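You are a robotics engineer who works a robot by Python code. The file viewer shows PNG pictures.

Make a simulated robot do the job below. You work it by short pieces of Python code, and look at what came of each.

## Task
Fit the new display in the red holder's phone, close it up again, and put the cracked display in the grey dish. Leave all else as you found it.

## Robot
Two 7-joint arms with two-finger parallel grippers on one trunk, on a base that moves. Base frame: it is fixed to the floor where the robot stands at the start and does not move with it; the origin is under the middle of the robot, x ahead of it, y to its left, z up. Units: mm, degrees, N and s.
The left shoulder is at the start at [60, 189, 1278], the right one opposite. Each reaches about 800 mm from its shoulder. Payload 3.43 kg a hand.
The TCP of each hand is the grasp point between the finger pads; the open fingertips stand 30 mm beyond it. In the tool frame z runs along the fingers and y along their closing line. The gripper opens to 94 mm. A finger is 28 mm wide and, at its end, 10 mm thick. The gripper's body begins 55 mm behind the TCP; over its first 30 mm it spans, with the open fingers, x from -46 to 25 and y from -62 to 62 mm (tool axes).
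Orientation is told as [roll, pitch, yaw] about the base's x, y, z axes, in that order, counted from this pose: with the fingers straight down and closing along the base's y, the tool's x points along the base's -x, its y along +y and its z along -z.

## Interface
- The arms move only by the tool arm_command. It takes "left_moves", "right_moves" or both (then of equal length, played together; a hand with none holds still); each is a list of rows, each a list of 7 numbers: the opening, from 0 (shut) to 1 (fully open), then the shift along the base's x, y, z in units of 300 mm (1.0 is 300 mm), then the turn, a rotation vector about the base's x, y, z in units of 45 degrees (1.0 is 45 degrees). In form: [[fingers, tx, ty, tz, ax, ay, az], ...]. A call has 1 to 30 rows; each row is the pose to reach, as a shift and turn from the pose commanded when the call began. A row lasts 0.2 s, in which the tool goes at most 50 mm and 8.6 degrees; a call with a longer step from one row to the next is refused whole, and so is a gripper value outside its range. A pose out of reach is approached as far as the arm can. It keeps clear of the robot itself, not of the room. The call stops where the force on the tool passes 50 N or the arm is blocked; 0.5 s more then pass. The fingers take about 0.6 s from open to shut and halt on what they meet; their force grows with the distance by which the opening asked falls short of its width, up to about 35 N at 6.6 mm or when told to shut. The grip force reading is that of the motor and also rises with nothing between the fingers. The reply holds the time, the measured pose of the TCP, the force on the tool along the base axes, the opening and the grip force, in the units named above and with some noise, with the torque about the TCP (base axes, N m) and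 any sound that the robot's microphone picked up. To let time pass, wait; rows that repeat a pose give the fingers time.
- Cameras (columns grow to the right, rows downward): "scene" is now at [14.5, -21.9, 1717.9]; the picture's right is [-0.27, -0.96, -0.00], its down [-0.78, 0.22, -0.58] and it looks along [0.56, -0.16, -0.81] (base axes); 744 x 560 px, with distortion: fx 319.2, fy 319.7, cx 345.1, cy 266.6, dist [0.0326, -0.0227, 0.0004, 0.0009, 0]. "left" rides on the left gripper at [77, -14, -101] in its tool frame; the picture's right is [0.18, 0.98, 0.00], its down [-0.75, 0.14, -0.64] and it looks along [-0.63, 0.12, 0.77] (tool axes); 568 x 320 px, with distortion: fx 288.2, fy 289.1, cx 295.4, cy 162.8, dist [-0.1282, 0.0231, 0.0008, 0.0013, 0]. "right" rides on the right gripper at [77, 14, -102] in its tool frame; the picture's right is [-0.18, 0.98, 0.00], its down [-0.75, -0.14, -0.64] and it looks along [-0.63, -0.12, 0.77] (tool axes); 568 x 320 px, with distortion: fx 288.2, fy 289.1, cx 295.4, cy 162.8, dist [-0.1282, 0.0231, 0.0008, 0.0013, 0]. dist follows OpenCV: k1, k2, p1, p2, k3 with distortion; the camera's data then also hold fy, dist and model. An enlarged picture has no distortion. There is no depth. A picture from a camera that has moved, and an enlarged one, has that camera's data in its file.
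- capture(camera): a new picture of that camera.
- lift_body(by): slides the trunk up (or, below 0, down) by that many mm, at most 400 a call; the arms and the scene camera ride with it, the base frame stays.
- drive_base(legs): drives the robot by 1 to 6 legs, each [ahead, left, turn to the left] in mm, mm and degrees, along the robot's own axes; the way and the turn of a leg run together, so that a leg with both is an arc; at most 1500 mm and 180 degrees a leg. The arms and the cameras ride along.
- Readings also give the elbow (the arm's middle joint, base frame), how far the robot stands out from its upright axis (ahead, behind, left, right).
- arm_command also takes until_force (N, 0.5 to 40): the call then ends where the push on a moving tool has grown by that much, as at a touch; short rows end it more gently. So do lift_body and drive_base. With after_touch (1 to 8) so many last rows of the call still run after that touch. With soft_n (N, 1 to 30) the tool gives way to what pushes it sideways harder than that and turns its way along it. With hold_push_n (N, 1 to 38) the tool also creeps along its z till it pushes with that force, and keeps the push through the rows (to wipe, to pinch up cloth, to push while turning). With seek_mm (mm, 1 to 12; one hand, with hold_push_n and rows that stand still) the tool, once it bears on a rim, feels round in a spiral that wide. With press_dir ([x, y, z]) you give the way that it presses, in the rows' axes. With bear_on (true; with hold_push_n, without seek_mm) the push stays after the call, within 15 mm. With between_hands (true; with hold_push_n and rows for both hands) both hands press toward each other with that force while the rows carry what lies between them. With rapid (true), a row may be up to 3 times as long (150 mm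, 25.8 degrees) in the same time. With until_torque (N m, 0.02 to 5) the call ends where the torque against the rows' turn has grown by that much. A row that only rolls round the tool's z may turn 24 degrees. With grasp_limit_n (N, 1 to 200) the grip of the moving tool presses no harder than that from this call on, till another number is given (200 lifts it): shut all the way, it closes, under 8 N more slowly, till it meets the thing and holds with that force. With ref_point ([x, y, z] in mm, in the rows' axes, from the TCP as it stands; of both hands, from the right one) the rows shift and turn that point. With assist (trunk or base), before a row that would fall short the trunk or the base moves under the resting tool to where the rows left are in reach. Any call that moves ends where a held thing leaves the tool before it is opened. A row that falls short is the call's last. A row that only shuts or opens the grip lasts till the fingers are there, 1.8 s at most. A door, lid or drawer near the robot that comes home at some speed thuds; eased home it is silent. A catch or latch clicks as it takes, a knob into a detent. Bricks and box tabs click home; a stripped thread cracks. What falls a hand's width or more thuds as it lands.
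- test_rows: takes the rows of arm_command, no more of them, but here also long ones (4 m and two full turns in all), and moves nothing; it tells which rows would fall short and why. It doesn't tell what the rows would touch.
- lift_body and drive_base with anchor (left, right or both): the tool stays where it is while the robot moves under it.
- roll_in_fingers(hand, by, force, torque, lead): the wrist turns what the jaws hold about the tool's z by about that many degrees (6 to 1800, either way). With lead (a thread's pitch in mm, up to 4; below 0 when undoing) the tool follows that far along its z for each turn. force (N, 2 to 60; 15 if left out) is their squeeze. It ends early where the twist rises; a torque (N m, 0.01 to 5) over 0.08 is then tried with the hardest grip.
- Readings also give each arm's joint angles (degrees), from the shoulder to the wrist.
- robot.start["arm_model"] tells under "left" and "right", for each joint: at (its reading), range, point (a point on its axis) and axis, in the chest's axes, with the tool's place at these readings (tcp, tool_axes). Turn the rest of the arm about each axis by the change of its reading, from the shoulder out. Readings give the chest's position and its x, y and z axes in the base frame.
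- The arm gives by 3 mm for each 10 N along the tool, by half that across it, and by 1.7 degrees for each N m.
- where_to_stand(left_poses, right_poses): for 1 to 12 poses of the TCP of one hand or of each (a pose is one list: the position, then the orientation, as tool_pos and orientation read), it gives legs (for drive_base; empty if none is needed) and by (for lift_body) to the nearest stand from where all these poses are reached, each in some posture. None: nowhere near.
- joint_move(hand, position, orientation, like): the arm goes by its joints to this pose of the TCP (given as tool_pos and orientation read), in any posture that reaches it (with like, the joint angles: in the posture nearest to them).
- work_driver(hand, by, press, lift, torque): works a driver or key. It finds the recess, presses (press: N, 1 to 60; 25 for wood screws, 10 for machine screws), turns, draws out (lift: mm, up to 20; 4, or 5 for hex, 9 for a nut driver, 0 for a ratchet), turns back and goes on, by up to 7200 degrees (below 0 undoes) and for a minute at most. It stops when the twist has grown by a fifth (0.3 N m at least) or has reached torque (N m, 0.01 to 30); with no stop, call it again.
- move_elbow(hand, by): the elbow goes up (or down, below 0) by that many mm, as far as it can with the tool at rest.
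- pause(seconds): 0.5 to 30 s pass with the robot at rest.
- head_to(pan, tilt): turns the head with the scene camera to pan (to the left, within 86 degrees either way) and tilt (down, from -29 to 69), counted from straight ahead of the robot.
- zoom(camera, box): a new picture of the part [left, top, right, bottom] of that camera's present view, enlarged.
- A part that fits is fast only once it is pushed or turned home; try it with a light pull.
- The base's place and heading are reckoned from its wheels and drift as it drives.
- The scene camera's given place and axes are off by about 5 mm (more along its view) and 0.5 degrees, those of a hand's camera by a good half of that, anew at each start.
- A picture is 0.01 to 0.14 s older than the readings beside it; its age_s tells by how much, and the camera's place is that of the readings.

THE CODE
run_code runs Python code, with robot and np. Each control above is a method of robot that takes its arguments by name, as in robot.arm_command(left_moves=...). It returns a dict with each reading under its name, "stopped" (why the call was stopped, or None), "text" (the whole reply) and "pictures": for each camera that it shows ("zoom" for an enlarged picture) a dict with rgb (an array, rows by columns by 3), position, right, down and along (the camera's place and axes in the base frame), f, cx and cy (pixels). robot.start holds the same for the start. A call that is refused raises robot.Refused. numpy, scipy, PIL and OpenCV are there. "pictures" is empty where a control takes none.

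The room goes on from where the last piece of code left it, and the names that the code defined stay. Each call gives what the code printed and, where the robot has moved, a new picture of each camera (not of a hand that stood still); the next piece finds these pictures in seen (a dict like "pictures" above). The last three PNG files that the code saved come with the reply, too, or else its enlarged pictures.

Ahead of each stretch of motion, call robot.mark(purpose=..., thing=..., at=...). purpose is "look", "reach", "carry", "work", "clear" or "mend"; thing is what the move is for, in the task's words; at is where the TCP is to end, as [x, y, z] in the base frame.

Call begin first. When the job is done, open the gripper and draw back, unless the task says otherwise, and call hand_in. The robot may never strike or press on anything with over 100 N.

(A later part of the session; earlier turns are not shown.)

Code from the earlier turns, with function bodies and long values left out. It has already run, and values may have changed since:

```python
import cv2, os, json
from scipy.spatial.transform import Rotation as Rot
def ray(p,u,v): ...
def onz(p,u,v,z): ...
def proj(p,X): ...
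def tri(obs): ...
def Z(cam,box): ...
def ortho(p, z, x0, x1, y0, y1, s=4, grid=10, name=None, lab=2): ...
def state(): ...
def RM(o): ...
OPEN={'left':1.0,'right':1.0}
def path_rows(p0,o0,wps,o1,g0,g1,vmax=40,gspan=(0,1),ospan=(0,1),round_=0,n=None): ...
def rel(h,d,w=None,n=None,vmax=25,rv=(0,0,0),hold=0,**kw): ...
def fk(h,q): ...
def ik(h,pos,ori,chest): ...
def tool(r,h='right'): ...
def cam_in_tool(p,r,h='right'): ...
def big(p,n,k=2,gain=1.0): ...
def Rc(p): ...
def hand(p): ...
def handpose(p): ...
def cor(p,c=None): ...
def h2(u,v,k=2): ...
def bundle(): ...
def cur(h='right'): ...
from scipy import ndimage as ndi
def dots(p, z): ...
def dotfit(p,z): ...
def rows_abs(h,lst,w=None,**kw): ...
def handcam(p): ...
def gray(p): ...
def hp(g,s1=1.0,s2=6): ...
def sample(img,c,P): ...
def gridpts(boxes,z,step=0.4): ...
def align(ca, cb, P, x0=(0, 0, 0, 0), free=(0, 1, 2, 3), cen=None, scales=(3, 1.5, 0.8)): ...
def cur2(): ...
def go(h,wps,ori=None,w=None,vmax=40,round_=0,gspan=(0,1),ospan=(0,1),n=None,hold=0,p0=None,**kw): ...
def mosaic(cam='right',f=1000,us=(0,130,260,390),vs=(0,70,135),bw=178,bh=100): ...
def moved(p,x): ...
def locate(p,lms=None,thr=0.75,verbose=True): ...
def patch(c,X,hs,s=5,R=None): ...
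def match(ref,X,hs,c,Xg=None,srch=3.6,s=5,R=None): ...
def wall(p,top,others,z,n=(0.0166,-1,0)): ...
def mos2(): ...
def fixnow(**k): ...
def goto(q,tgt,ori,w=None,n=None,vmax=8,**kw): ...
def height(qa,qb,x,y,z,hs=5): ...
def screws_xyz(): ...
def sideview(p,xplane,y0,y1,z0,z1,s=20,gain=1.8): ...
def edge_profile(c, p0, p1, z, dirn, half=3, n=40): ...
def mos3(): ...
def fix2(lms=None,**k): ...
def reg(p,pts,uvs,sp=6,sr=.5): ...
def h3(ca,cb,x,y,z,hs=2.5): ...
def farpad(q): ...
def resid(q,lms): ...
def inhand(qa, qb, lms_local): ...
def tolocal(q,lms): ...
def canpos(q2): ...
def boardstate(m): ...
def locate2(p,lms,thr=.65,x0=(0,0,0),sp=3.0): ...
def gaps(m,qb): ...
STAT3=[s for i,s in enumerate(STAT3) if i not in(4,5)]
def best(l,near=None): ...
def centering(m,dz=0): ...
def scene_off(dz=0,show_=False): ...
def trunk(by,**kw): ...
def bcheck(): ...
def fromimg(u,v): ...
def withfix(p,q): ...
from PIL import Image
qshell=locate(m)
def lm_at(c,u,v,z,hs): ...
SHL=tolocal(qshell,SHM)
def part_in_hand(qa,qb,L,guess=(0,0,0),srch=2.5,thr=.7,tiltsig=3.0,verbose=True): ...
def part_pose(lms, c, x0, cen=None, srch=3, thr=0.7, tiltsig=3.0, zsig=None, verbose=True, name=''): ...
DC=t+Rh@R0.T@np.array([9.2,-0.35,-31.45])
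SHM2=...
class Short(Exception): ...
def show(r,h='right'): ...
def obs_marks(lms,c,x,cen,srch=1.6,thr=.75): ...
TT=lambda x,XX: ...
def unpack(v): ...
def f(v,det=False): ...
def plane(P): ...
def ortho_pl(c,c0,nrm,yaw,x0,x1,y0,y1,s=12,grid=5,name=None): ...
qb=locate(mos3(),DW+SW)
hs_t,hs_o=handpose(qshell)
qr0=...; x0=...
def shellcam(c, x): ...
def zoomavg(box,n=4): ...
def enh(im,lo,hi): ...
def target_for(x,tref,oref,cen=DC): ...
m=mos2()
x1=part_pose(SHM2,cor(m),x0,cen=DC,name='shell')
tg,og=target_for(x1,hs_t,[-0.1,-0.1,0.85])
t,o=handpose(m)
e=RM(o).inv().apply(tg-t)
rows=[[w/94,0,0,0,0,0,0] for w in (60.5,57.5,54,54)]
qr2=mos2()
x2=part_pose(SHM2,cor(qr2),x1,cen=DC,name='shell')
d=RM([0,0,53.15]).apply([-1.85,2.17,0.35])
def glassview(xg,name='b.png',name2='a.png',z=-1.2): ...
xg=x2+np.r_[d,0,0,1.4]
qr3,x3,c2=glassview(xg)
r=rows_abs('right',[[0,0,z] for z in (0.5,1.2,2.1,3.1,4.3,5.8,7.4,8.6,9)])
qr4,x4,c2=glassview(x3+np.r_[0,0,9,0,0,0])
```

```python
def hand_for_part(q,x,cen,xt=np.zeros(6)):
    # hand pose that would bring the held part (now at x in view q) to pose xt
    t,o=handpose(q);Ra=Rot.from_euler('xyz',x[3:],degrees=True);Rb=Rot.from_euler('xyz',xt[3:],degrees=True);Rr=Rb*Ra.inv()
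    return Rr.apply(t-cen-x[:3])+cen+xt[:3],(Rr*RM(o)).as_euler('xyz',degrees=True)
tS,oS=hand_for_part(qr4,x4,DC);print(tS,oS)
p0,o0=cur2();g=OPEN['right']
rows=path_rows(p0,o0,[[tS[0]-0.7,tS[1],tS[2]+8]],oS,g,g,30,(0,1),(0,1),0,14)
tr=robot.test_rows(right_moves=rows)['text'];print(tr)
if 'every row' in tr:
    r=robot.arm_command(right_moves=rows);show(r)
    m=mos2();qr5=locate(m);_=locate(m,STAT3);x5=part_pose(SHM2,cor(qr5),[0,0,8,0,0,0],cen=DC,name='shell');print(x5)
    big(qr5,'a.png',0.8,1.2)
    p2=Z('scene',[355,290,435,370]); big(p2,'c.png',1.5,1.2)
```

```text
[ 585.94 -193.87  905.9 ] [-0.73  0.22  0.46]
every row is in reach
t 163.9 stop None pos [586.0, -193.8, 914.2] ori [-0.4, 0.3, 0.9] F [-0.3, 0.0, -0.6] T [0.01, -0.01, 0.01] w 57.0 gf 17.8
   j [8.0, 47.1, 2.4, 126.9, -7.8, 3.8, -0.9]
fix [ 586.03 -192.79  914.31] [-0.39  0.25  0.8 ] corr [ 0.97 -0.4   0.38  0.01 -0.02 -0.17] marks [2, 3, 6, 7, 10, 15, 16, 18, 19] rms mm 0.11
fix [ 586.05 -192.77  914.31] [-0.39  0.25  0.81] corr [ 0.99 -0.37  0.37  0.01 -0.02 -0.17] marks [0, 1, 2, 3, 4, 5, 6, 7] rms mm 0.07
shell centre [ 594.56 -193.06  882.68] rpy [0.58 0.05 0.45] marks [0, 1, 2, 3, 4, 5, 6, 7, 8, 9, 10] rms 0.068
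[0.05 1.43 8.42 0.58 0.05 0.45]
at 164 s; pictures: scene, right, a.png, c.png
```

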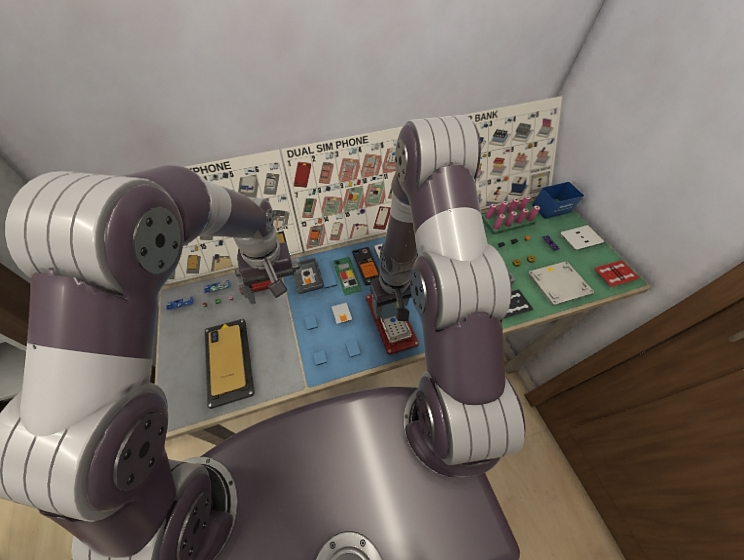

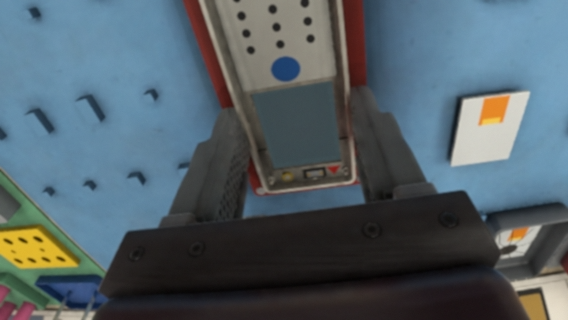

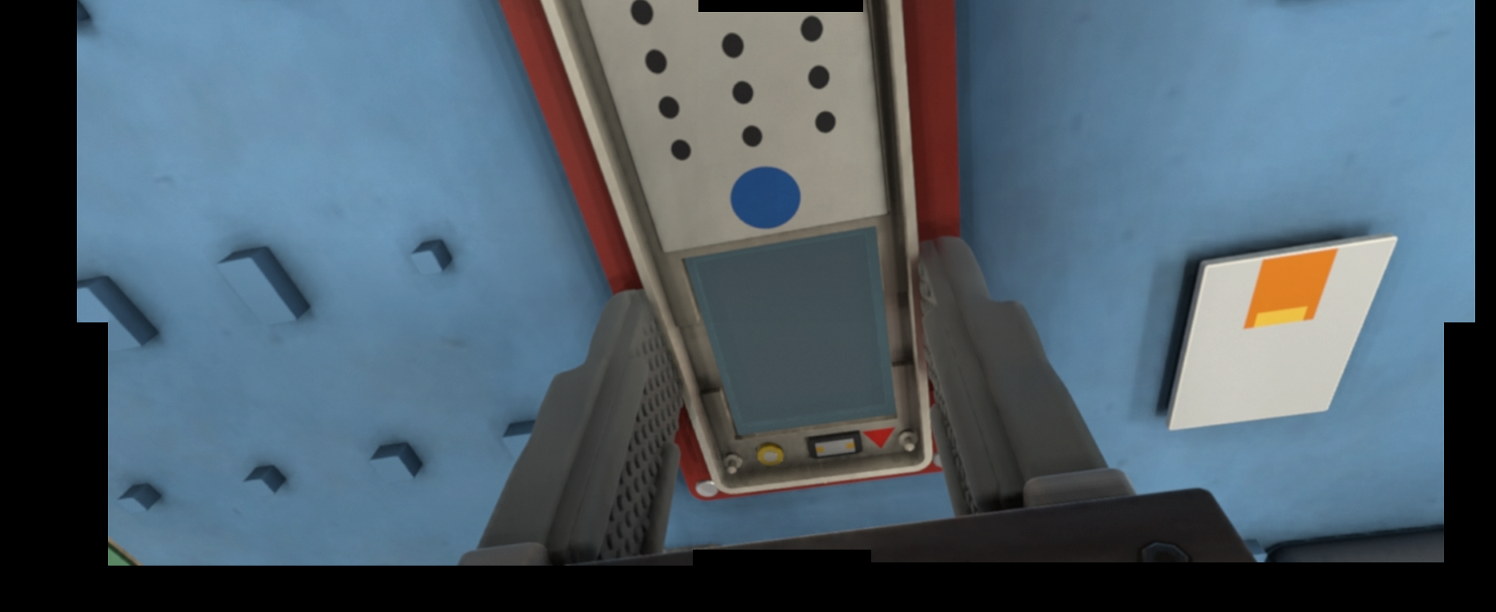

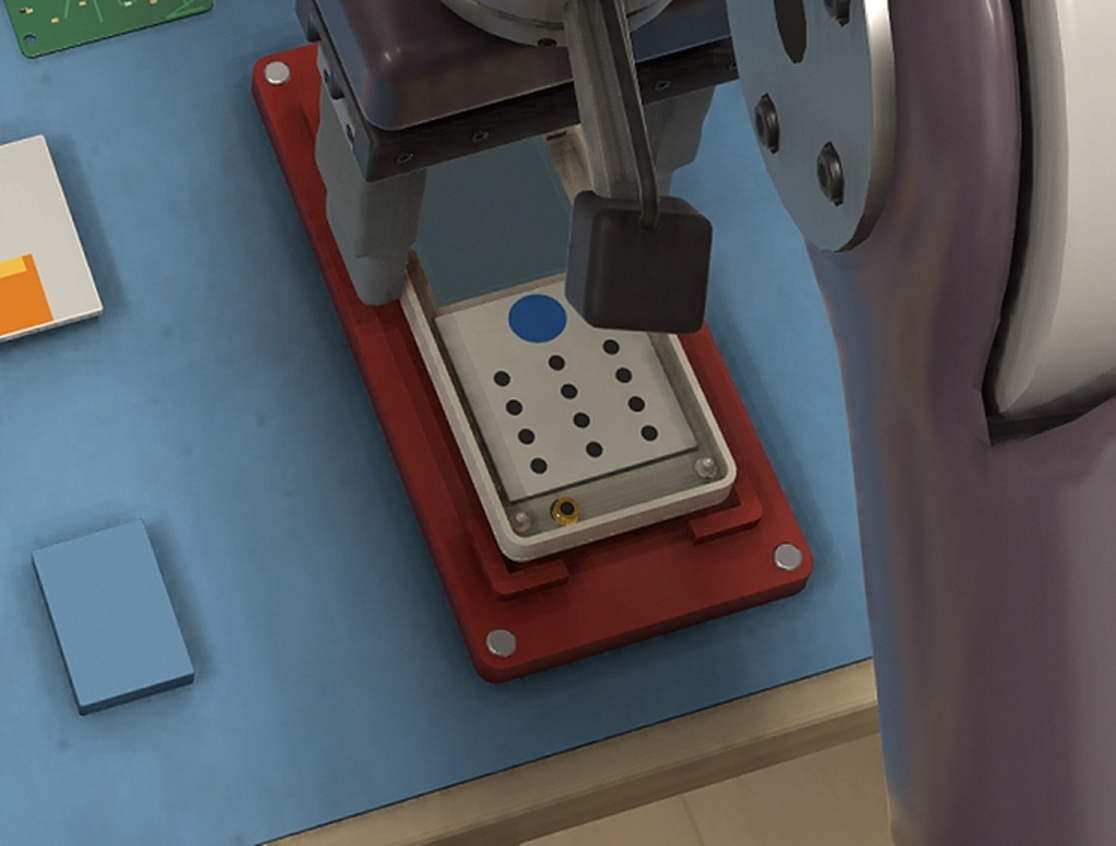

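```python
r=robot.lift_body(by=-100,anchor='both',until_force=3);show(r);print(r['right_elbow'],r['chest position'],r['left_tool_pos'],r['left_joint angles'])
m=mos2();qr5=locate(m);x5=part_pose(SHM2,cor(qr5),[0,1,8,0,0,0],cen=DC,name='shell');print(x5)
```

```text
t 170.6 stop None pos [585.7, -194.0, 913.9] ori [-0.6, -0.1, 0.3] F [-0.5, -0.4, 0.2] T [-0.01, -0.02, -0.02] w 57.0 gf 17.9
   j [8.0, 27.5, 4.5, 128.5, -1.8, 19.3, -6.6]
[460.7, -172.9, 1365.1] [216.5, 40.1, 1106.8] [628.6, 69.3, 1058.0] [-24.5, 17.9, 5.8, 101.0, 0.0, 55.4, 24.6]
fix [ 585.69 -193.13  913.96] [-0.48 -0.14  0.33] corr [ 1.16 -1.56 -0.86  0.1  -0.01 -0.09] marks [2, 3, 6, 7, 15, 16, 18, 19] rms mm 0.10
shell centre [ 594.44 -193.52  882.4 ] rpy [ 0.47 -0.33 -0.02] marks [0, 1, 2, 3, 4, 5, 6, 7, 8, 9, 10] rms 0.065
[-0.08  0.96  8.13  0.47 -0.33 -0.02]
at 171 s; pictures: scene, 1022_zoom.png, 1023_zoom.png, 1024_zoom.png
```

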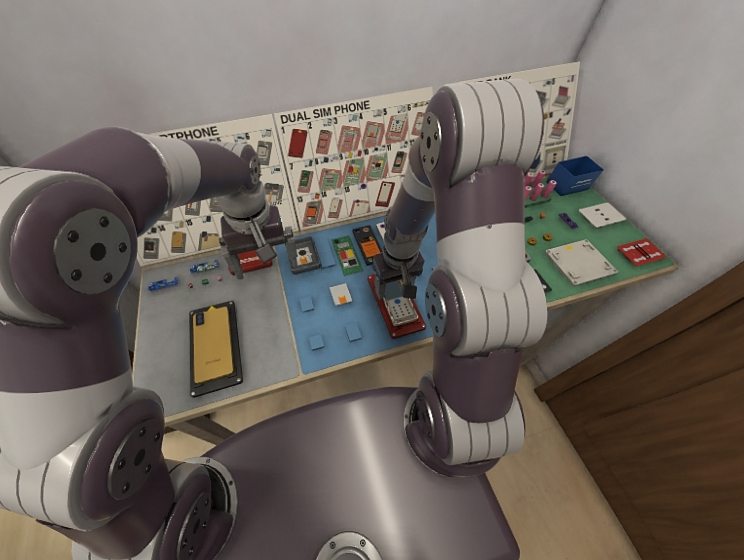

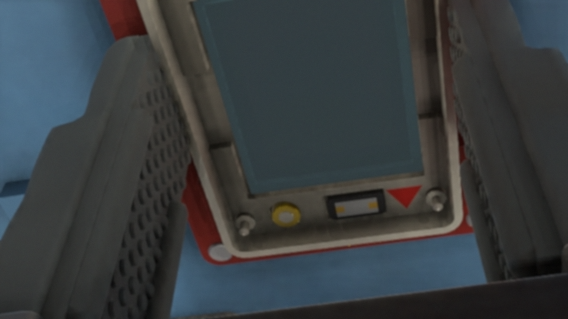

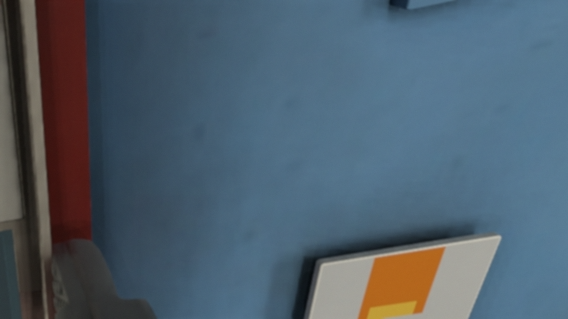

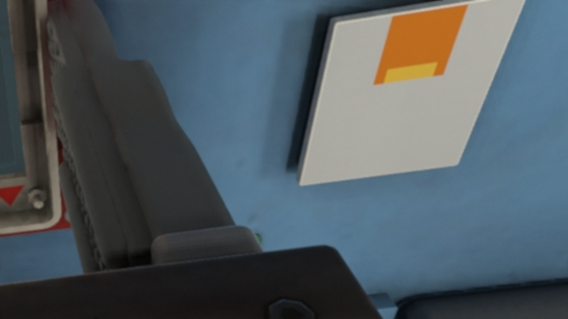

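```python
ca=handcam(qshell);cb=handcam(qr5)
ia=ortho(ca,-27.15,-65,55,-35,35,s=8,grid=0);ib=ortho(cb,-27.15,-65,55,-35,35,s=8,grid=0)
mix=np.dstack([ia.mean(2),ib.mean(2),ib.mean(2)]).astype(np.uint8)
Image.fromarray(np.clip(np.hstack([ia,ib,mix])*1.4,0,255).astype(np.uint8)).save('a.png')
for nm,c_ in (('seat',ca),('now',cb)):
    print(nm)
    for x_ in (-52,-30,35):
        print('  x',x_,'L',edge_profile(c_,[x_-5,27.6],[x_+5,27.6],-27.15,[0,1],2.5),'R',edge_profile(c_,[x_-5,-28.3],[x_+5,-28.3],-27.15,[0,1],2.5))
    print('  far',edge_profile(c_,[48.5,-20],[48.5,-10],-27.15,[1,0],3),edge_profile(c_,[48.5,10],[48.5,20],-27.15,[1,0],3))
for grp in ([0,1,2,3,4],[5,6,7]):
    for i in grp:
        X,hs=SHL[i];uv,s=match(ca,X,hs,cb);print(i,np.round(X,1),None if uv is None else np.round(np.array(onz(cb,uv[0],uv[1],X[2]))-X,2))
```

```text
seat
  x -52 L [(25.9, 7.2), (26.4, 7.4), (28.45, 15.8)] R [(-29.25, 14.3), (-27.2, 5.8)]
  x -30 L [(25.95, 6.0), (26.5, 7.0), (28.55, 14.2)] R [(-29.25, 13.2), (-27.2, 4.9)]
  x 35 L [(26.7, 8.4), (28.85, 10.9)] R [(-29.25, 9.6), (-27.15, 3.9)]
  far [(47.55, 4.4), (49.7, 7.8)] [(47.7, 5.6), (49.9, 8.8)]
now
  x -52 L [(25.8, 7.9), (28.35, 14.2)] R [(-29.0, 13.4), (-27.0, 5.7)]
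  x -30 L [(25.95, 6.1), (26.4, 6.2), (28.5, 12.7)] R [(-29.05, 11.8), (-27.0, 4.6)]
  x 35 L [(26.75, 7.0), (28.9, 9.0)] R [(-29.2, 8.9), (-27.15, 3.8), (-26.25, 2.3)]
  far [(47.05, 4.6), (49.2, 6.7), (50.4, 3.0)] [(47.35, 4.7), (49.55, 7.3), (50.55, 3.4)]
0 [-39.9 -14.2 -31.4] [-0.66 -0.    0.  ]
1 [-39.9  13.5 -31.2] [-0.74 -0.14  0.  ]
2 [-55.4 -14.2 -31.3] [-0.61 -0.04 -0.  ]
3 [-47.7  13.6 -31.2] [-0.73 -0.18  0.  ]
4 [-28.   -0.3 -31.3] [-0.69 -0.04 -0.  ]
5 [ 40.9 -13.4 -31.7] [-0.42  0.46  0.  ]
6 [ 41.1   3.8 -31.6] [-0.5   0.49 -0.  ]
7 [ 41.6  16.  -32.8] [-0.41  0.1   0.  ]
at 171 s; pictures: a.png
```

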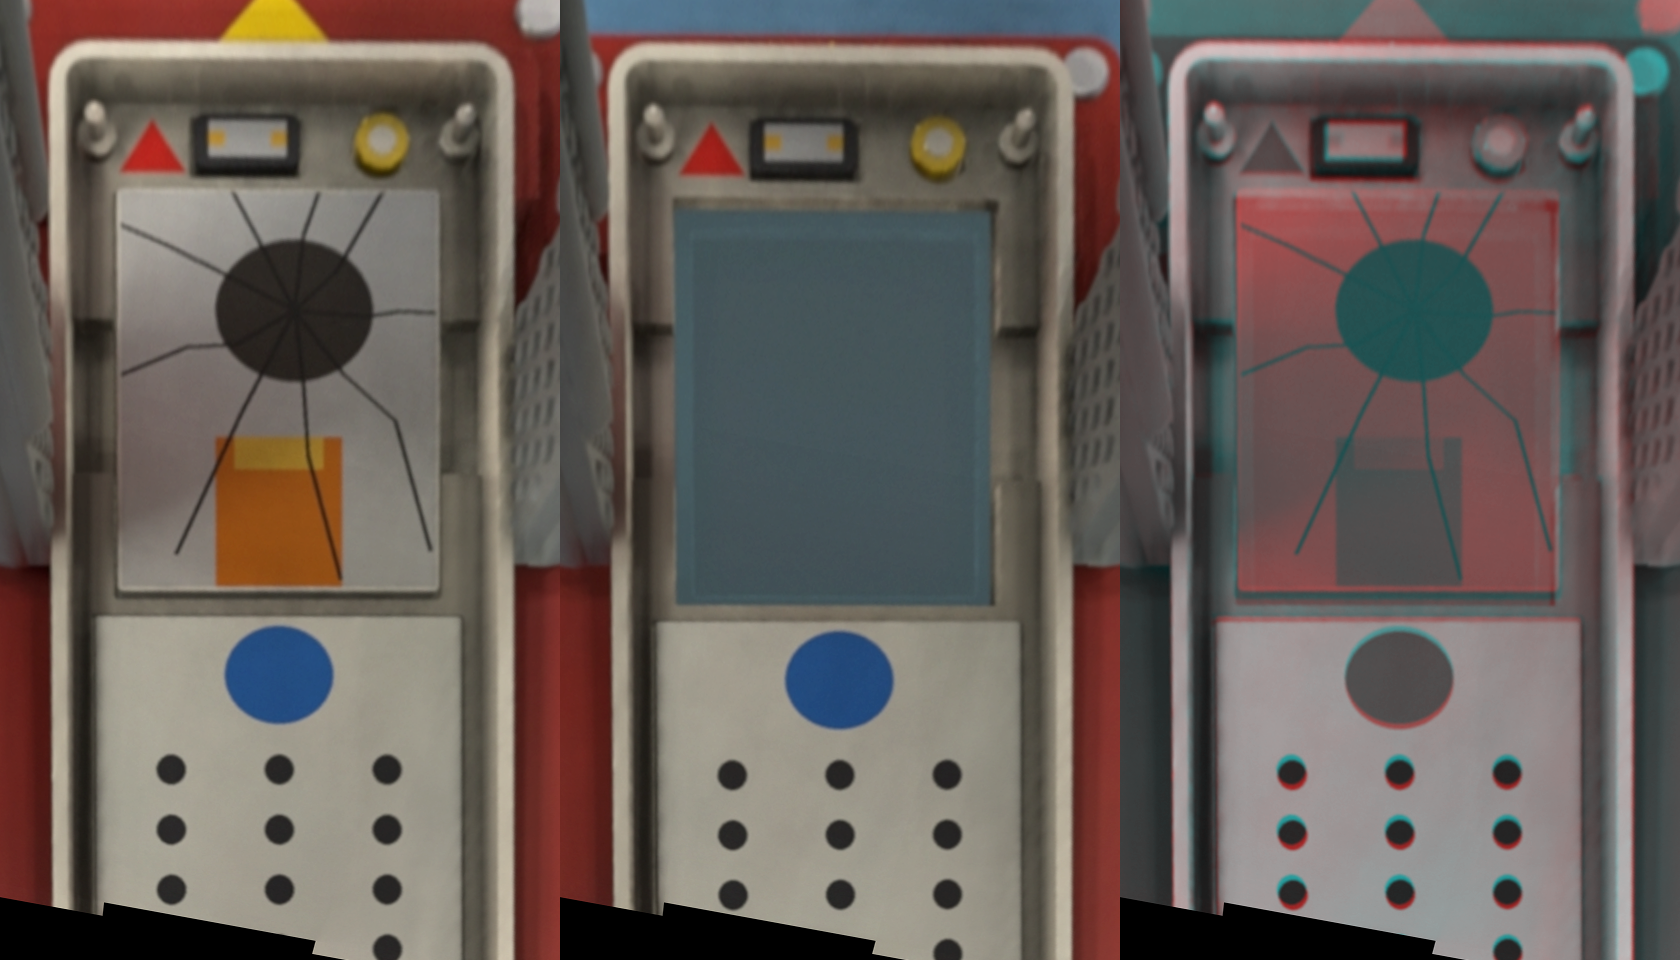

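```python
tS=np.array([585.67,-194.06,905.97]);oS=[-0.35,0.25,0.71]
r=goto(qr5,tS+[0,0,6.0],oS,n=3)
qr6=locate(mos2());t,o=handpose(qr6);print('err',t-tS,o-oS)
```

```text
t 171.4 stop None pos [584.8, -193.0, 913.3] ori [-0.4, 0.5, 0.9] F [-0.4, 0.3, -1.3] T [-0.01, 0.0, 0.03] w 57.0 gf 18.1
   j [8.2, 28.0, 4.5, 128.0, -1.5, 19.8, -7.6]
  cam-pose [ 585.65 -192.37  913.48] [-0.39  0.39  0.98]
fix [ 586.2  -193.52  912.26] [-0.35  0.4   0.83] corr [ 0.55 -1.15 -1.22  0.04  0.02 -0.16] marks [2, 3, 6, 7, 10, 15, 16, 18, 19] rms mm 0.12
err [0.53 0.54 6.29] [0.   0.15 0.12]
at 171 s; pictures: scene, 1031_zoom.png, 1032_zoom.png, 1033_zoom.png
```

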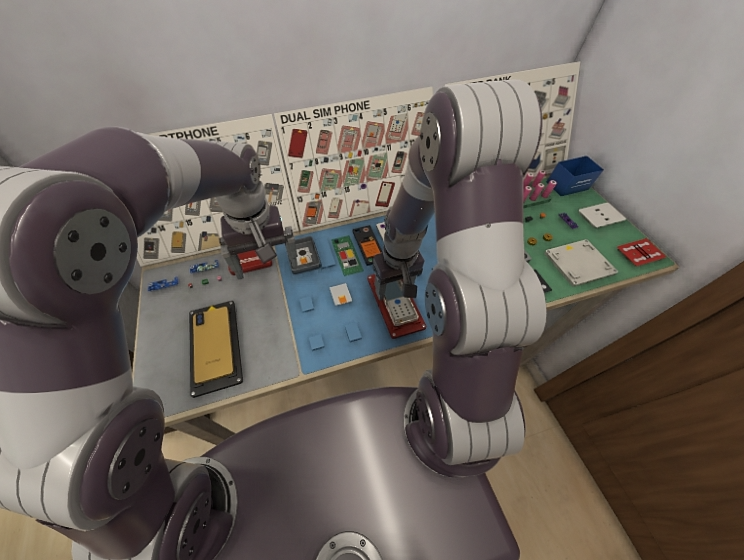

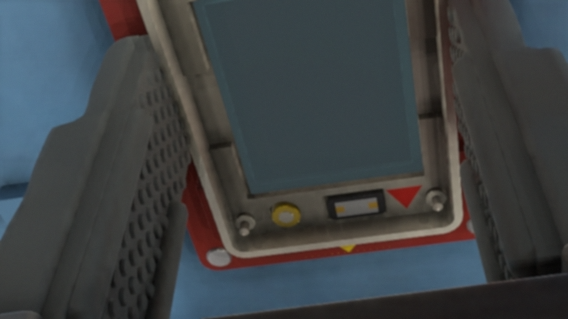

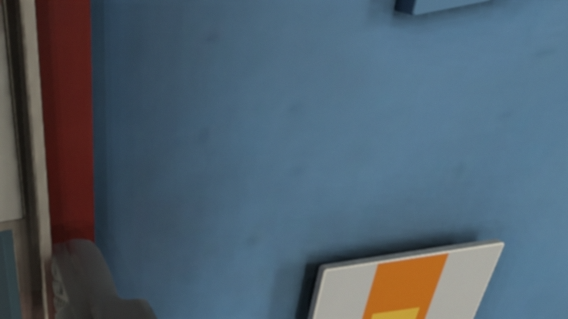

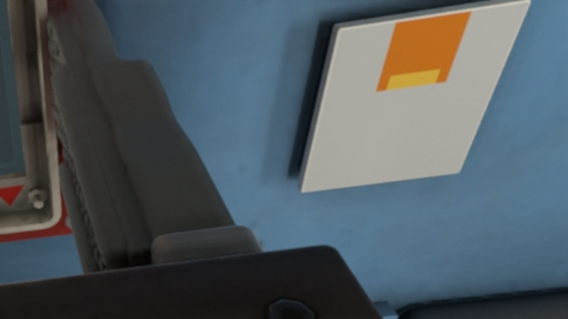

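```python
robot.mark(purpose='work',thing="phone's front shell (press into the red holder)",at=list(np.round(tS,1)))
zs_=[-0.3,-0.8,-1.5,-2.4,-3.4,-4.4,-5.3,-6.1,-6.8,-7.5,-8.2,-8.9,-9.6]
r=rows_abs('right',[[-0.5*min(1,(i+1)/2),-0.55*min(1,(i+1)/2),z,0,-0.1*min(1,(i+1)/2),-0.1*min(1,(i+1)/2)] for i,z in enumerate(zs_)],until_force=10)
qr7=locate(mos2());t,o=handpose(qr7);print('err',t-tS,o-oS)
x7=part_pose(SHM2,cor(qr7),[0,0,0,0,0,0],cen=DC,name='shell');print(x7)
p2=Z('scene',[360,270,440,350]); big(p2,'c.png',1.5,1.2);big(qr7,'a.png',0.8,1.2)
```

```text
t 174.7 stop stopped in row 13 (right hand): the force on the tool changed by as much as was asked; the commanded pose now lies on the row's line, as far along as the tool got pos [584.4, -194.2, 907.3] ori [-0.7, 0.3, 0.9] F [1.3, 0.4, -0.1] T [-0.05, -0.1, -0.05] w 57.0 gf 18.4
   > heard: snap
   > stopped in row 13 (right hand): the force on the tool changed by as much as was asked; the commanded pose now lies on the row's line, as far along as the tool got
   j [8.2, 28.7, 5.2, 127.8, -2.2, 18.4, -6.7]
  cam-pose [ 586.39 -194.24  905.94] [-0.52  0.29  0.81]
fix [ 586.16 -193.96  905.79] [-0.59  0.28  0.71] corr [-0.23  0.27 -0.15 -0.07 -0.01 -0.09] marks [2, 3, 6, 7, 10, 12, 15, 18, 19] rms mm 0.12
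err [ 0.49  0.1  -0.18] [-0.24  0.03  0.  ]
shell centre [ 594.67 -194.35  874.19] rpy [0.33 0.12 0.36] marks [0, 1, 2, 3, 4, 5, 6, 7, 8, 9, 10] rms 0.066
[ 0.16  0.13 -0.07  0.33  0.12  0.36]
at 175 s; pictures: scene, right, c.png, a.png
```

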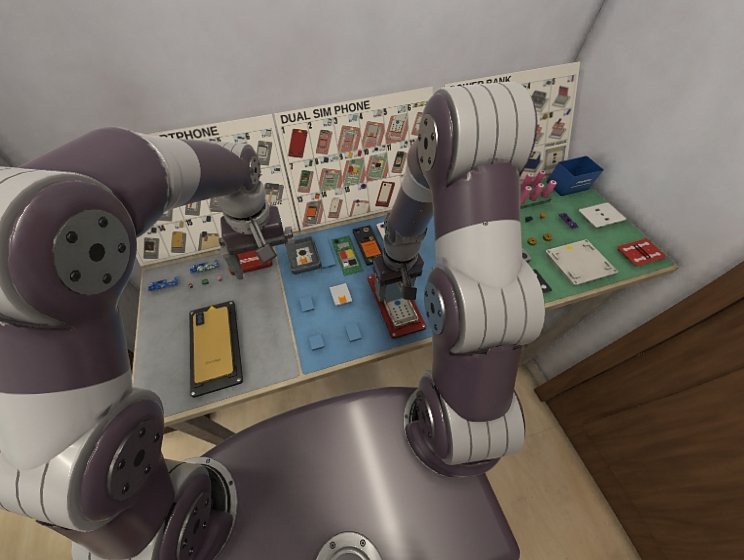

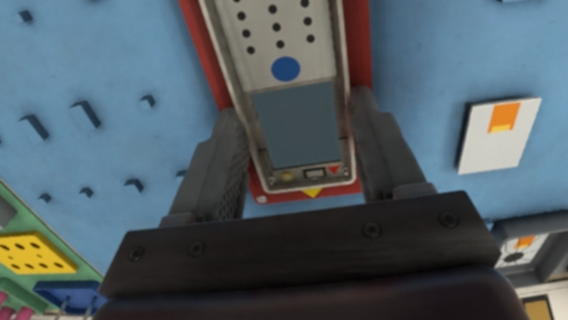

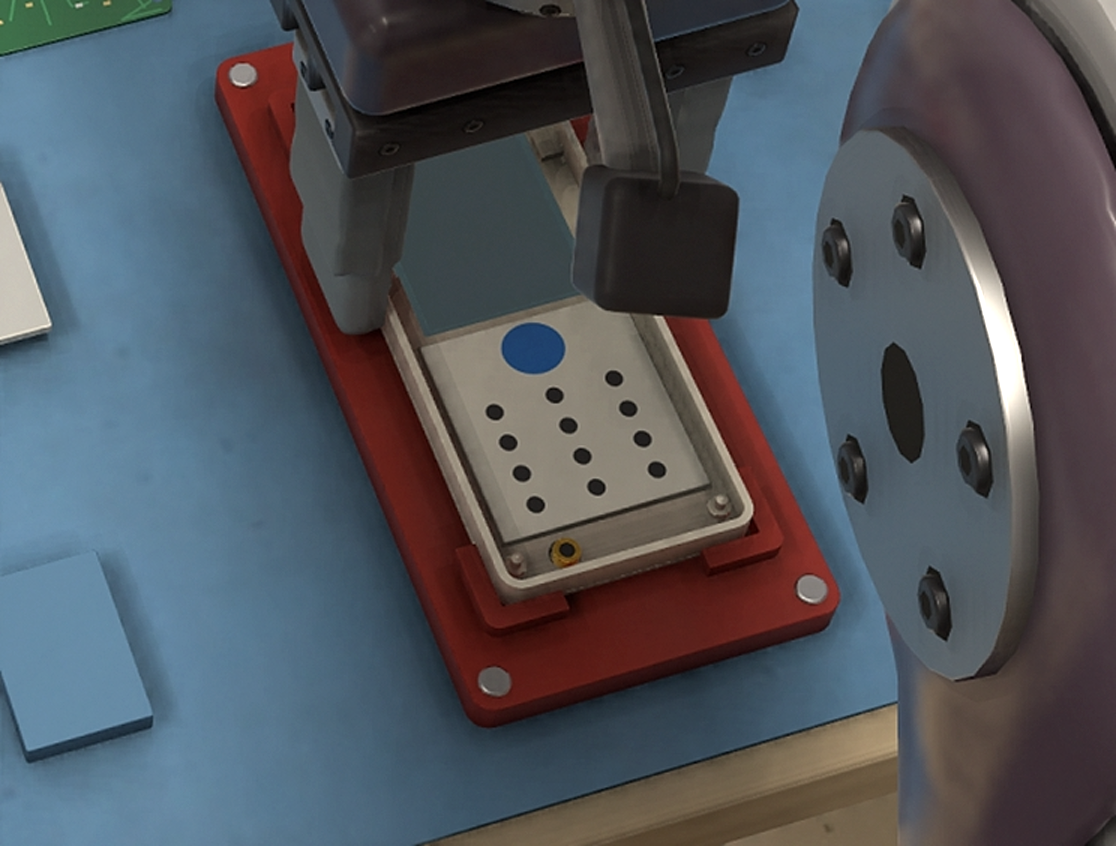

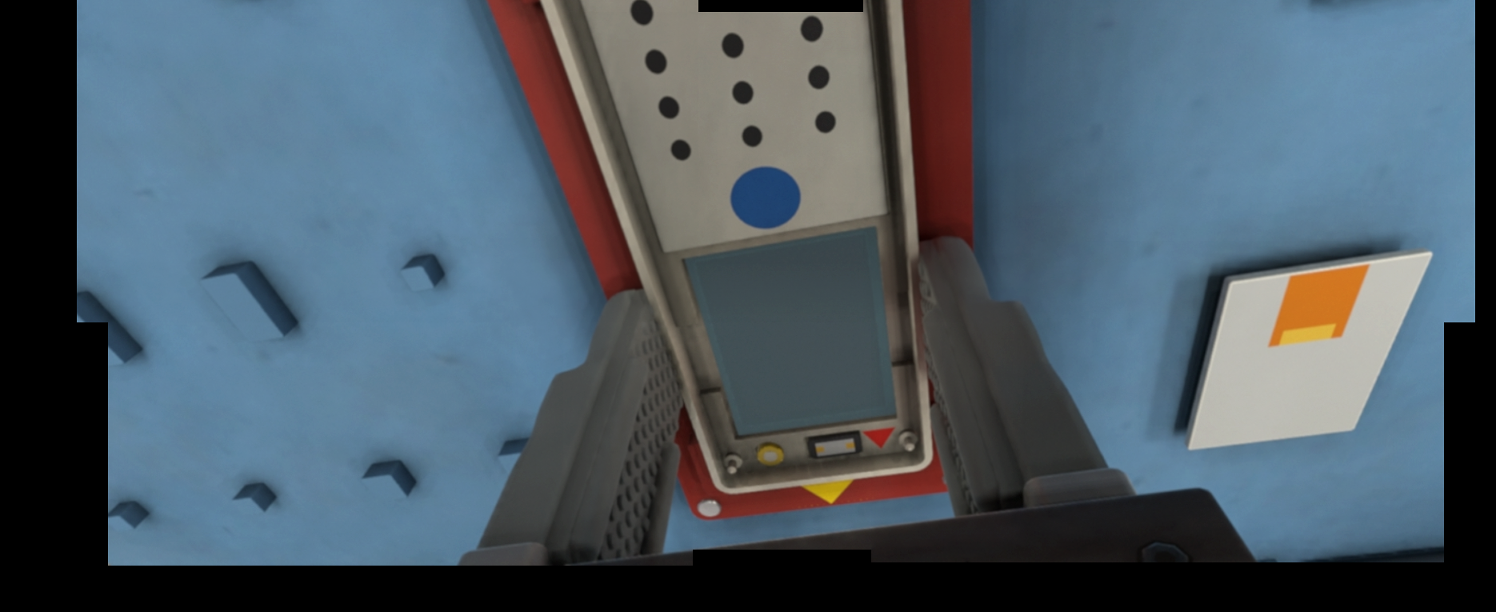

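```python
cH=handcam(withfix(zoomavg([165,90,255,150],2),qr7))
def side_view(c,xp,y0,y1,z0,z1,s=30,name='a.png'):
    ys=y1-(np.arange(int((y1-y0)*s))+.5)/s;zs=z1-(np.arange(int((z1-z0)*s))+.5)/s;Y,Zz=np.meshgrid(ys,zs)
    uv=proj(c,np.c_[np.full(Y.size,xp),Y.ravel(),Zz.ravel()]).astype(np.float32)
    im=cv2.remap(np.clip(c['rgb']*1.8,0,255).astype(np.uint8),uv[:,0].reshape(Y.shape),uv[:,1].reshape(Y.shape),cv2.INTER_CUBIC)
    for y in np.arange(np.ceil(y0),y1,1):
        u=int((y1-y)*s);cv2.line(im,(u,0),(u,8 if y%5 else im.shape[0]),(255,255,0),1)
        if y%5==0:cv2.putText(im,'%d'%y,(u+2,22),0,.5,(255,255,255),1)
    for z in np.arange(np.ceil(z0),z1,1):
        v=int((z1-z)*s);cv2.line(im,(0,v),(8 if z%2 else im.shape[1],v),(255,255,0),1)
        if z%2==0:cv2.putText(im,'%d'%z,(10,v-2),0,.5,(255,255,255),1)
    Image.fromarray(im).save(name)
side_view(cH,-13,-48,-24,-35,-15)
c=cor(qr7);ortho(c,866.5,590,660,-105,-40,s=12,grid=5,name='b.png')
for nm,a,b,d_ in (('near',[597.7,-88],[597.7,-82],[1,0]),('near',[597.7,-62],[597.7,-56],[1,0]),('far',[650.5,-88],[650.5,-80],[1,0]),('far',[650.5,-62],[650.5,-56],[1,0]),('R',[603,-93.8],[611,-93.8],[0,1]),('R',[637,-92.6],[645,-92.6],[0,1]),('L',[603,-51.6],[611,-51.6],[0,1]),('L',[637,-50.4],[645,-50.4],[0,1])):
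    print(nm,a,edge_profile(c,a,b,866.5,d_,2.5))
```

```text
near [597.7, -88] [(596.0, 7.4), (597.55, 9.3)]
near [597.7, -62] [(595.8, 3.1), (597.2, 9.4), (598.05, 2.7)]
far [650.5, -88] [(651.15, 5.1)]
far [650.5, -62] [(650.9, 5.3)]
R [603, -93.8] [(-95.5, 7.3), (-94.05, 10.9)]
R [637, -92.6] [(-94.7, 5.1), (-93.15, 9.2)]
L [603, -51.6] [(-51.1, 8.6)]
L [637, -50.4] [(-50.15, 7.5)]
at 175 s; pictures: a.png, b.png
```

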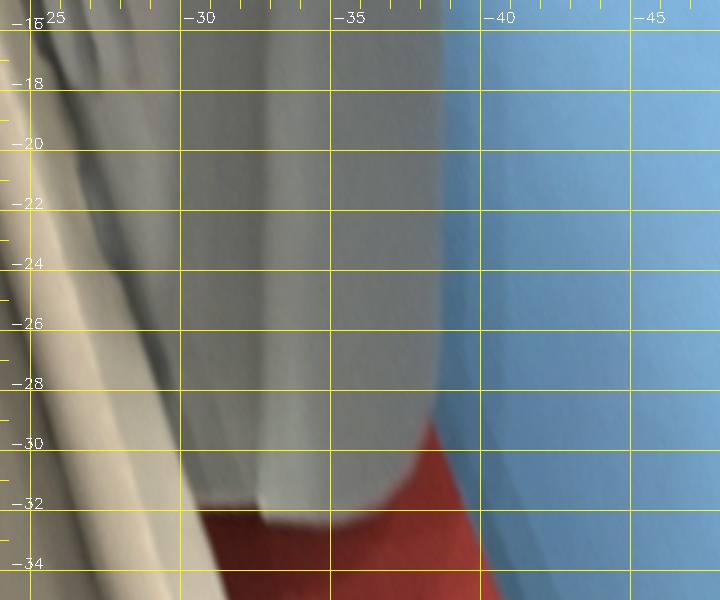

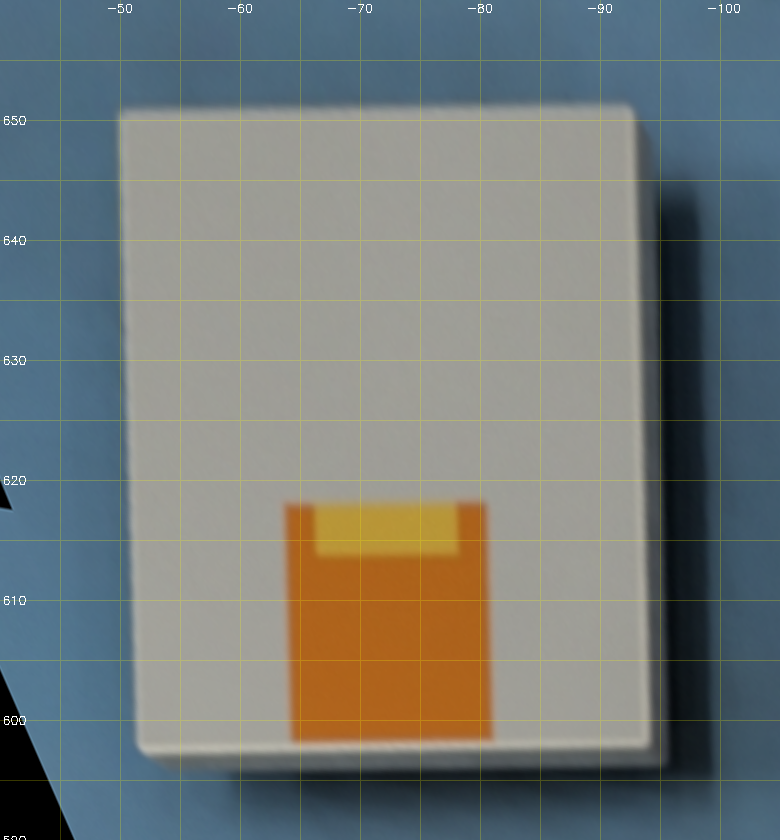

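```python
robot.mark(purpose='clear',thing="phone's front shell",at=[585.5,-194,918])
rows=[[w/94,0,0,z/300,0,0,0] for w,z in ((58,0),(62,0),(63,0.5),(63,4),(63,9),(63,12))]
tr=robot.test_rows(right_moves=rows)['text'];print(tr);assert 'every row' in tr
r=robot.arm_command(right_moves=rows);OPEN['right']=63/94;show(r)
qfree=locate(mos2())     # free view of the re-seated shell, for later marks
assert handpose(qfree)[0][2]>915
robot.mark(purpose='reach',thing='new display',at=[620,-76,901])
p0,o0=cur2();g=OPEN['right']
rows=path_rows(p0,o0,[[p0[0]+8,p0[1]+28,923],[612,-100,923],[619.8,-75.6,916]],[0,0,91.5],g,56/94,30,(0.4,0.9),(0.0,1.0),15,18)
tr=robot.test_rows(right_moves=rows)['text'];print(tr);assert 'every row' in tr
r=robot.arm_command(right_moves=rows);OPEN['right']=56/94;show(r)
qn0=mos3();print(handpose(qn0));big(qn0,'a.png',0.8,1.2)
ortho(cor(qn0),871,585,655,-110,-40,s=12,grid=5,name='b.png');big(qfree,'c.png',0.8,1.2)
```

```text
every row is in reach
t 176.8 stop None pos [584.2, -195.3, 917.2] ori [-0.5, 0.4, 0.8] F [0.4, 0.0, -0.3] T [-0.02, 0.0, -0.03] w 62.4 gf 0.2
   j [8.2, 27.0, 4.4, 128.2, -1.7, 20.6, -7.3]
fix [ 585.15 -194.19  917.78] [-0.47  0.34  0.69] corr [ 1.19 -0.42 -0.35  0.05 -0.03 -0.18] marks [2, 3, 6, 7, 10, 12, 13, 15, 16, 18, 19] rms mm 0.09
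every row is in reach
t 180.8 stop None pos [620.5, -75.2, 917.0] ori [-0.1, 0.2, 91.7] F [-0.1, 0.3, 0.4] T [-0.07, -0.02, -0.03] w 55.9 gf 0.1
   j [-12.1, 31.2, 4.3, 119.0, -0.6, 25.4, -78.8]
(array([620.16, -74.78, 915.47]), array([ 0.04,  0.31, 91.7 ]))
at 181 s; pictures: scene, right, a.png, b.png, c.png
```

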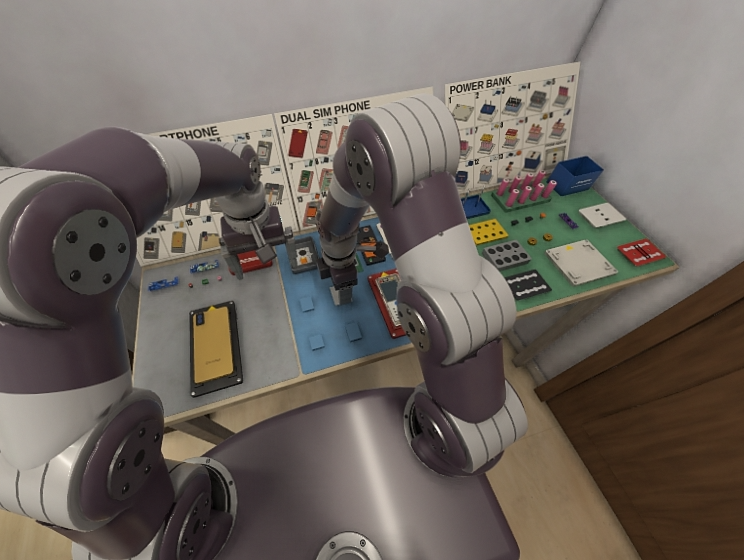

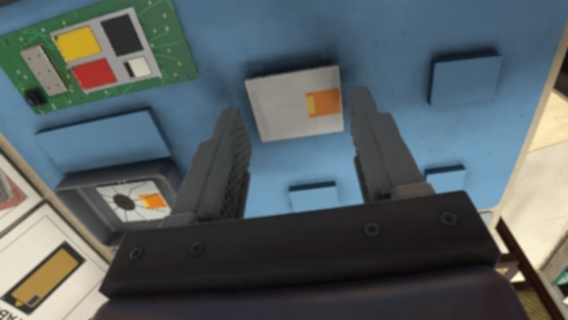

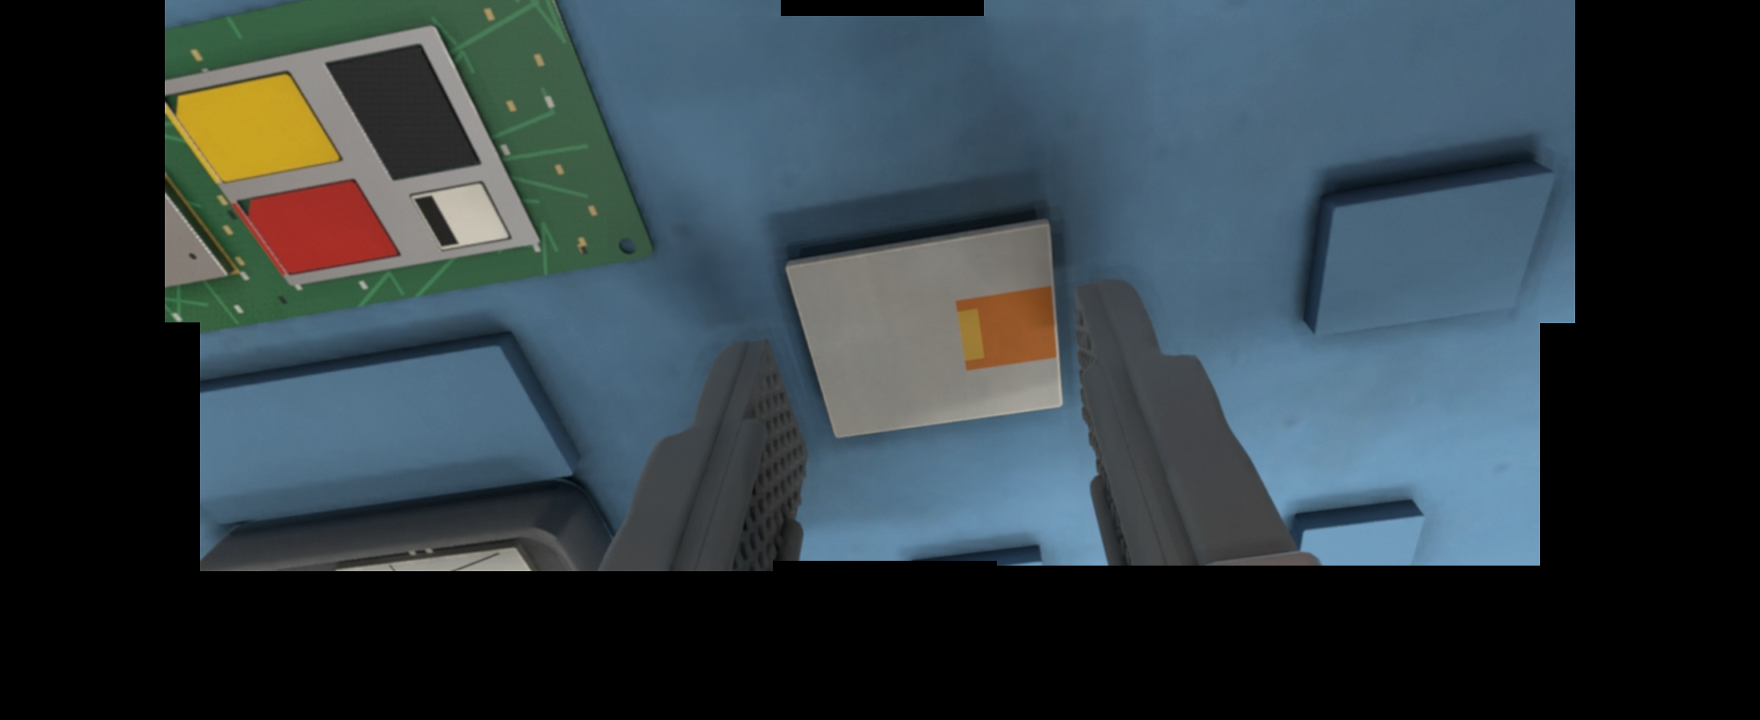

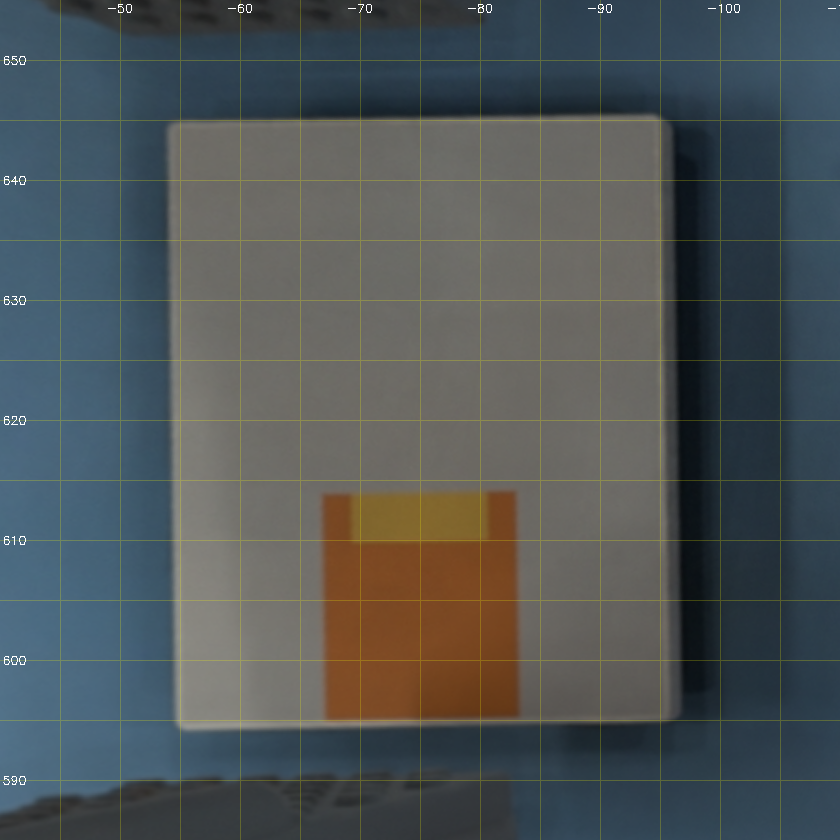

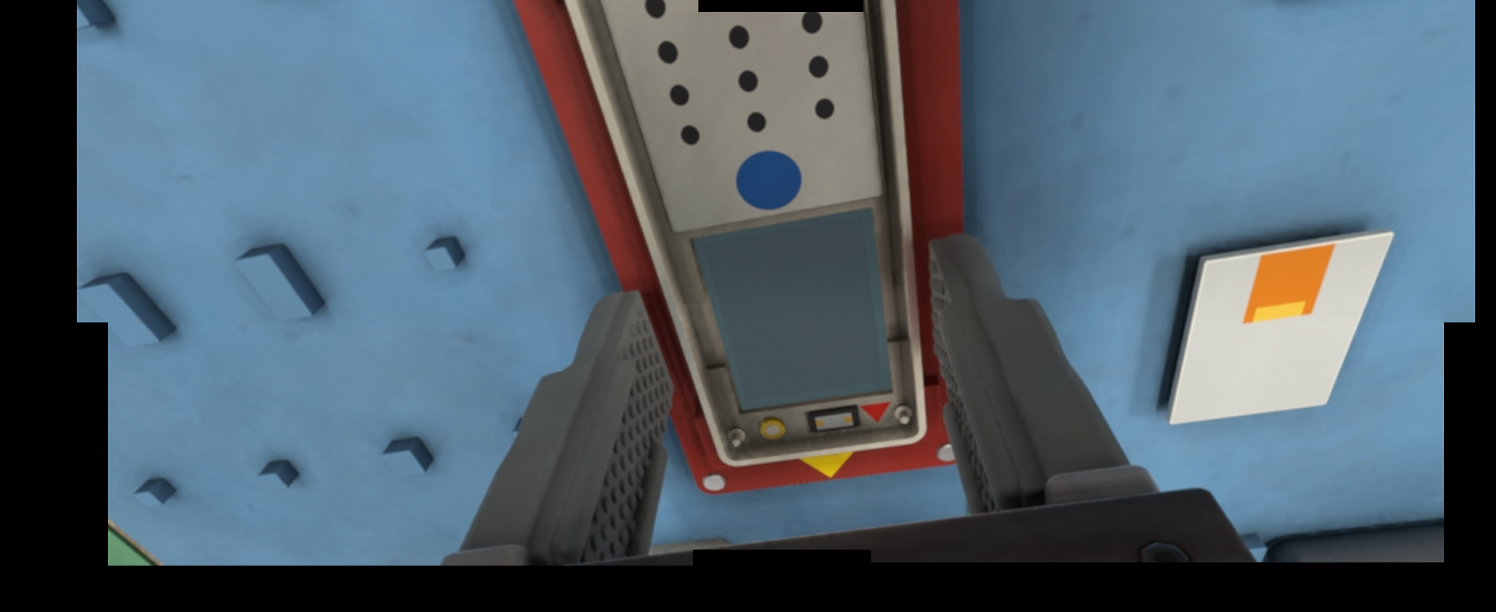

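```python
from scipy.signal import find_peaks
def edge_pts(c,P0,P1,dirn,half=1.5,nseg=6,pick='max',L=None,sig=2.5):
    P0,P1,dirn=[np.array(v,float) for v in(P0,P1,dirn)];ts=np.arange(-half,half+1e-6,0.04);out=[]
    for k_ in range(nseg):
        us=(k_+np.linspace(0.05,0.95,16))/nseg;Ln=P0+(P1-P0)*us[:,None];P=Ln[:,None,:]+ts[None,:,None]*dirn
        uv=proj(c,P.reshape(-1,3));pr=np.stack([ndi.map_coordinates(c['rgb'][...,j].astype(float),[uv[:,1],uv[:,0]],order=1).reshape(16,-1).mean(0) for j in range(3)],1)
        g=np.linalg.norm(ndi.gaussian_filter1d(pr,sig,axis=0,order=1),axis=1);pk,_=find_peaks(g,height=g.max()*.35)
        if not len(pk): continue
        i=pk[np.argmax(g[pk])] if pick=='max' else (pk[-1] if pick=='last' else pk[0])
        di=.5*(g[i-1]-g[i+1])/(g[i-1]-2*g[i]+g[i+1]);out.append(Ln.mean(0)+(ts[i]+di*0.04)*dirn)
    return np.array(out)
def rect_edges(c,z,x0,x1,y0,y1,ends=((-19,19),),half=1.5,nseg=4):
    # in hand frame: returns the edges' coordinates
    o={}
    o['x+']=edge_pts(c,[x1,y0+3,z],[x1,y1-3,z],[1,0,0],half,nseg)[:,:2]
    o['x-']=edge_pts(c,[x0,y0+3,z],[x0,y1-3,z],[-1,0,0],half,nseg)[:,:2]
    o['y+']=np.vstack([edge_pts(c,[a,y1,z],[b,y1,z],[0,1,0],half,2)[:,:2] for a,b in ends])
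    o['y-']=np.vstack([edge_pts(c,[a,y0,z],[b,y0,z],[0,-1,0],half,2)[:,:2] for a,b in ends])
    return o
np.set_printoptions(precision=2,suppress=True,linewidth=200)
cO=handcam(qb);cN=handcam(qn0)
tb,_=handpose(qb)
zO=-30.1-0.33
for nm,c_,z_,bx in (('old',cO,zO,(-22.3,20.2,-26,25.7)),('new',cN,867.3-915.47,(-20,22.8,-25,26.5))):
    o=rect_edges(c_,z_,*bx,ends=((-19,-10),(10,19)),half=1.6)
    print(nm,{k_:v.T.round(2).tolist() for k_,v in o.items()})
ia=ortho(cO,zO,-26,26,-30,30,s=12,grid=5);ib=ortho(cN,867.3-915.47,-26,26,-30,30,s=12,grid=5)
Image.fromarray(np.clip(np.hstack([ia,ib])*1.5,0,255).astype(np.uint8)).save('a.png')
```

```text
old {'x+': [[19.85, 19.93, 19.98, 20.05], [-17.29, -5.86, 5.56, 16.99]], 'x-': [[-23.57, -23.54, -21.84, -23.41], [-17.29, -5.86, 5.56, 16.99]], 'y+': [[-16.75, -12.25, 12.25, 16.75], [26.07, 25.95, 26.08, 25.86]], 'y-': [[-16.75, -12.25, 12.25, 16.75], [-25.56, -25.55, -25.88, -25.91]]}
new {'x+': [[23.15, 23.33, 23.51, 23.7], [-16.31, -4.94, 6.44, 17.81]], 'x-': [[-20.19, -20.02, -19.86, -19.7], [-16.31, -4.94, 6.44, 17.81]], 'y+': [[-16.75, -12.25, 12.25, 16.75], [26.16, 26.15, 25.86, 25.8]], 'y-': [[-16.75, -12.25, 12.25, 16.75], [-25.69, -25.78, -26.17, -26.25]]}
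at 181 s; pictures: a.png
```

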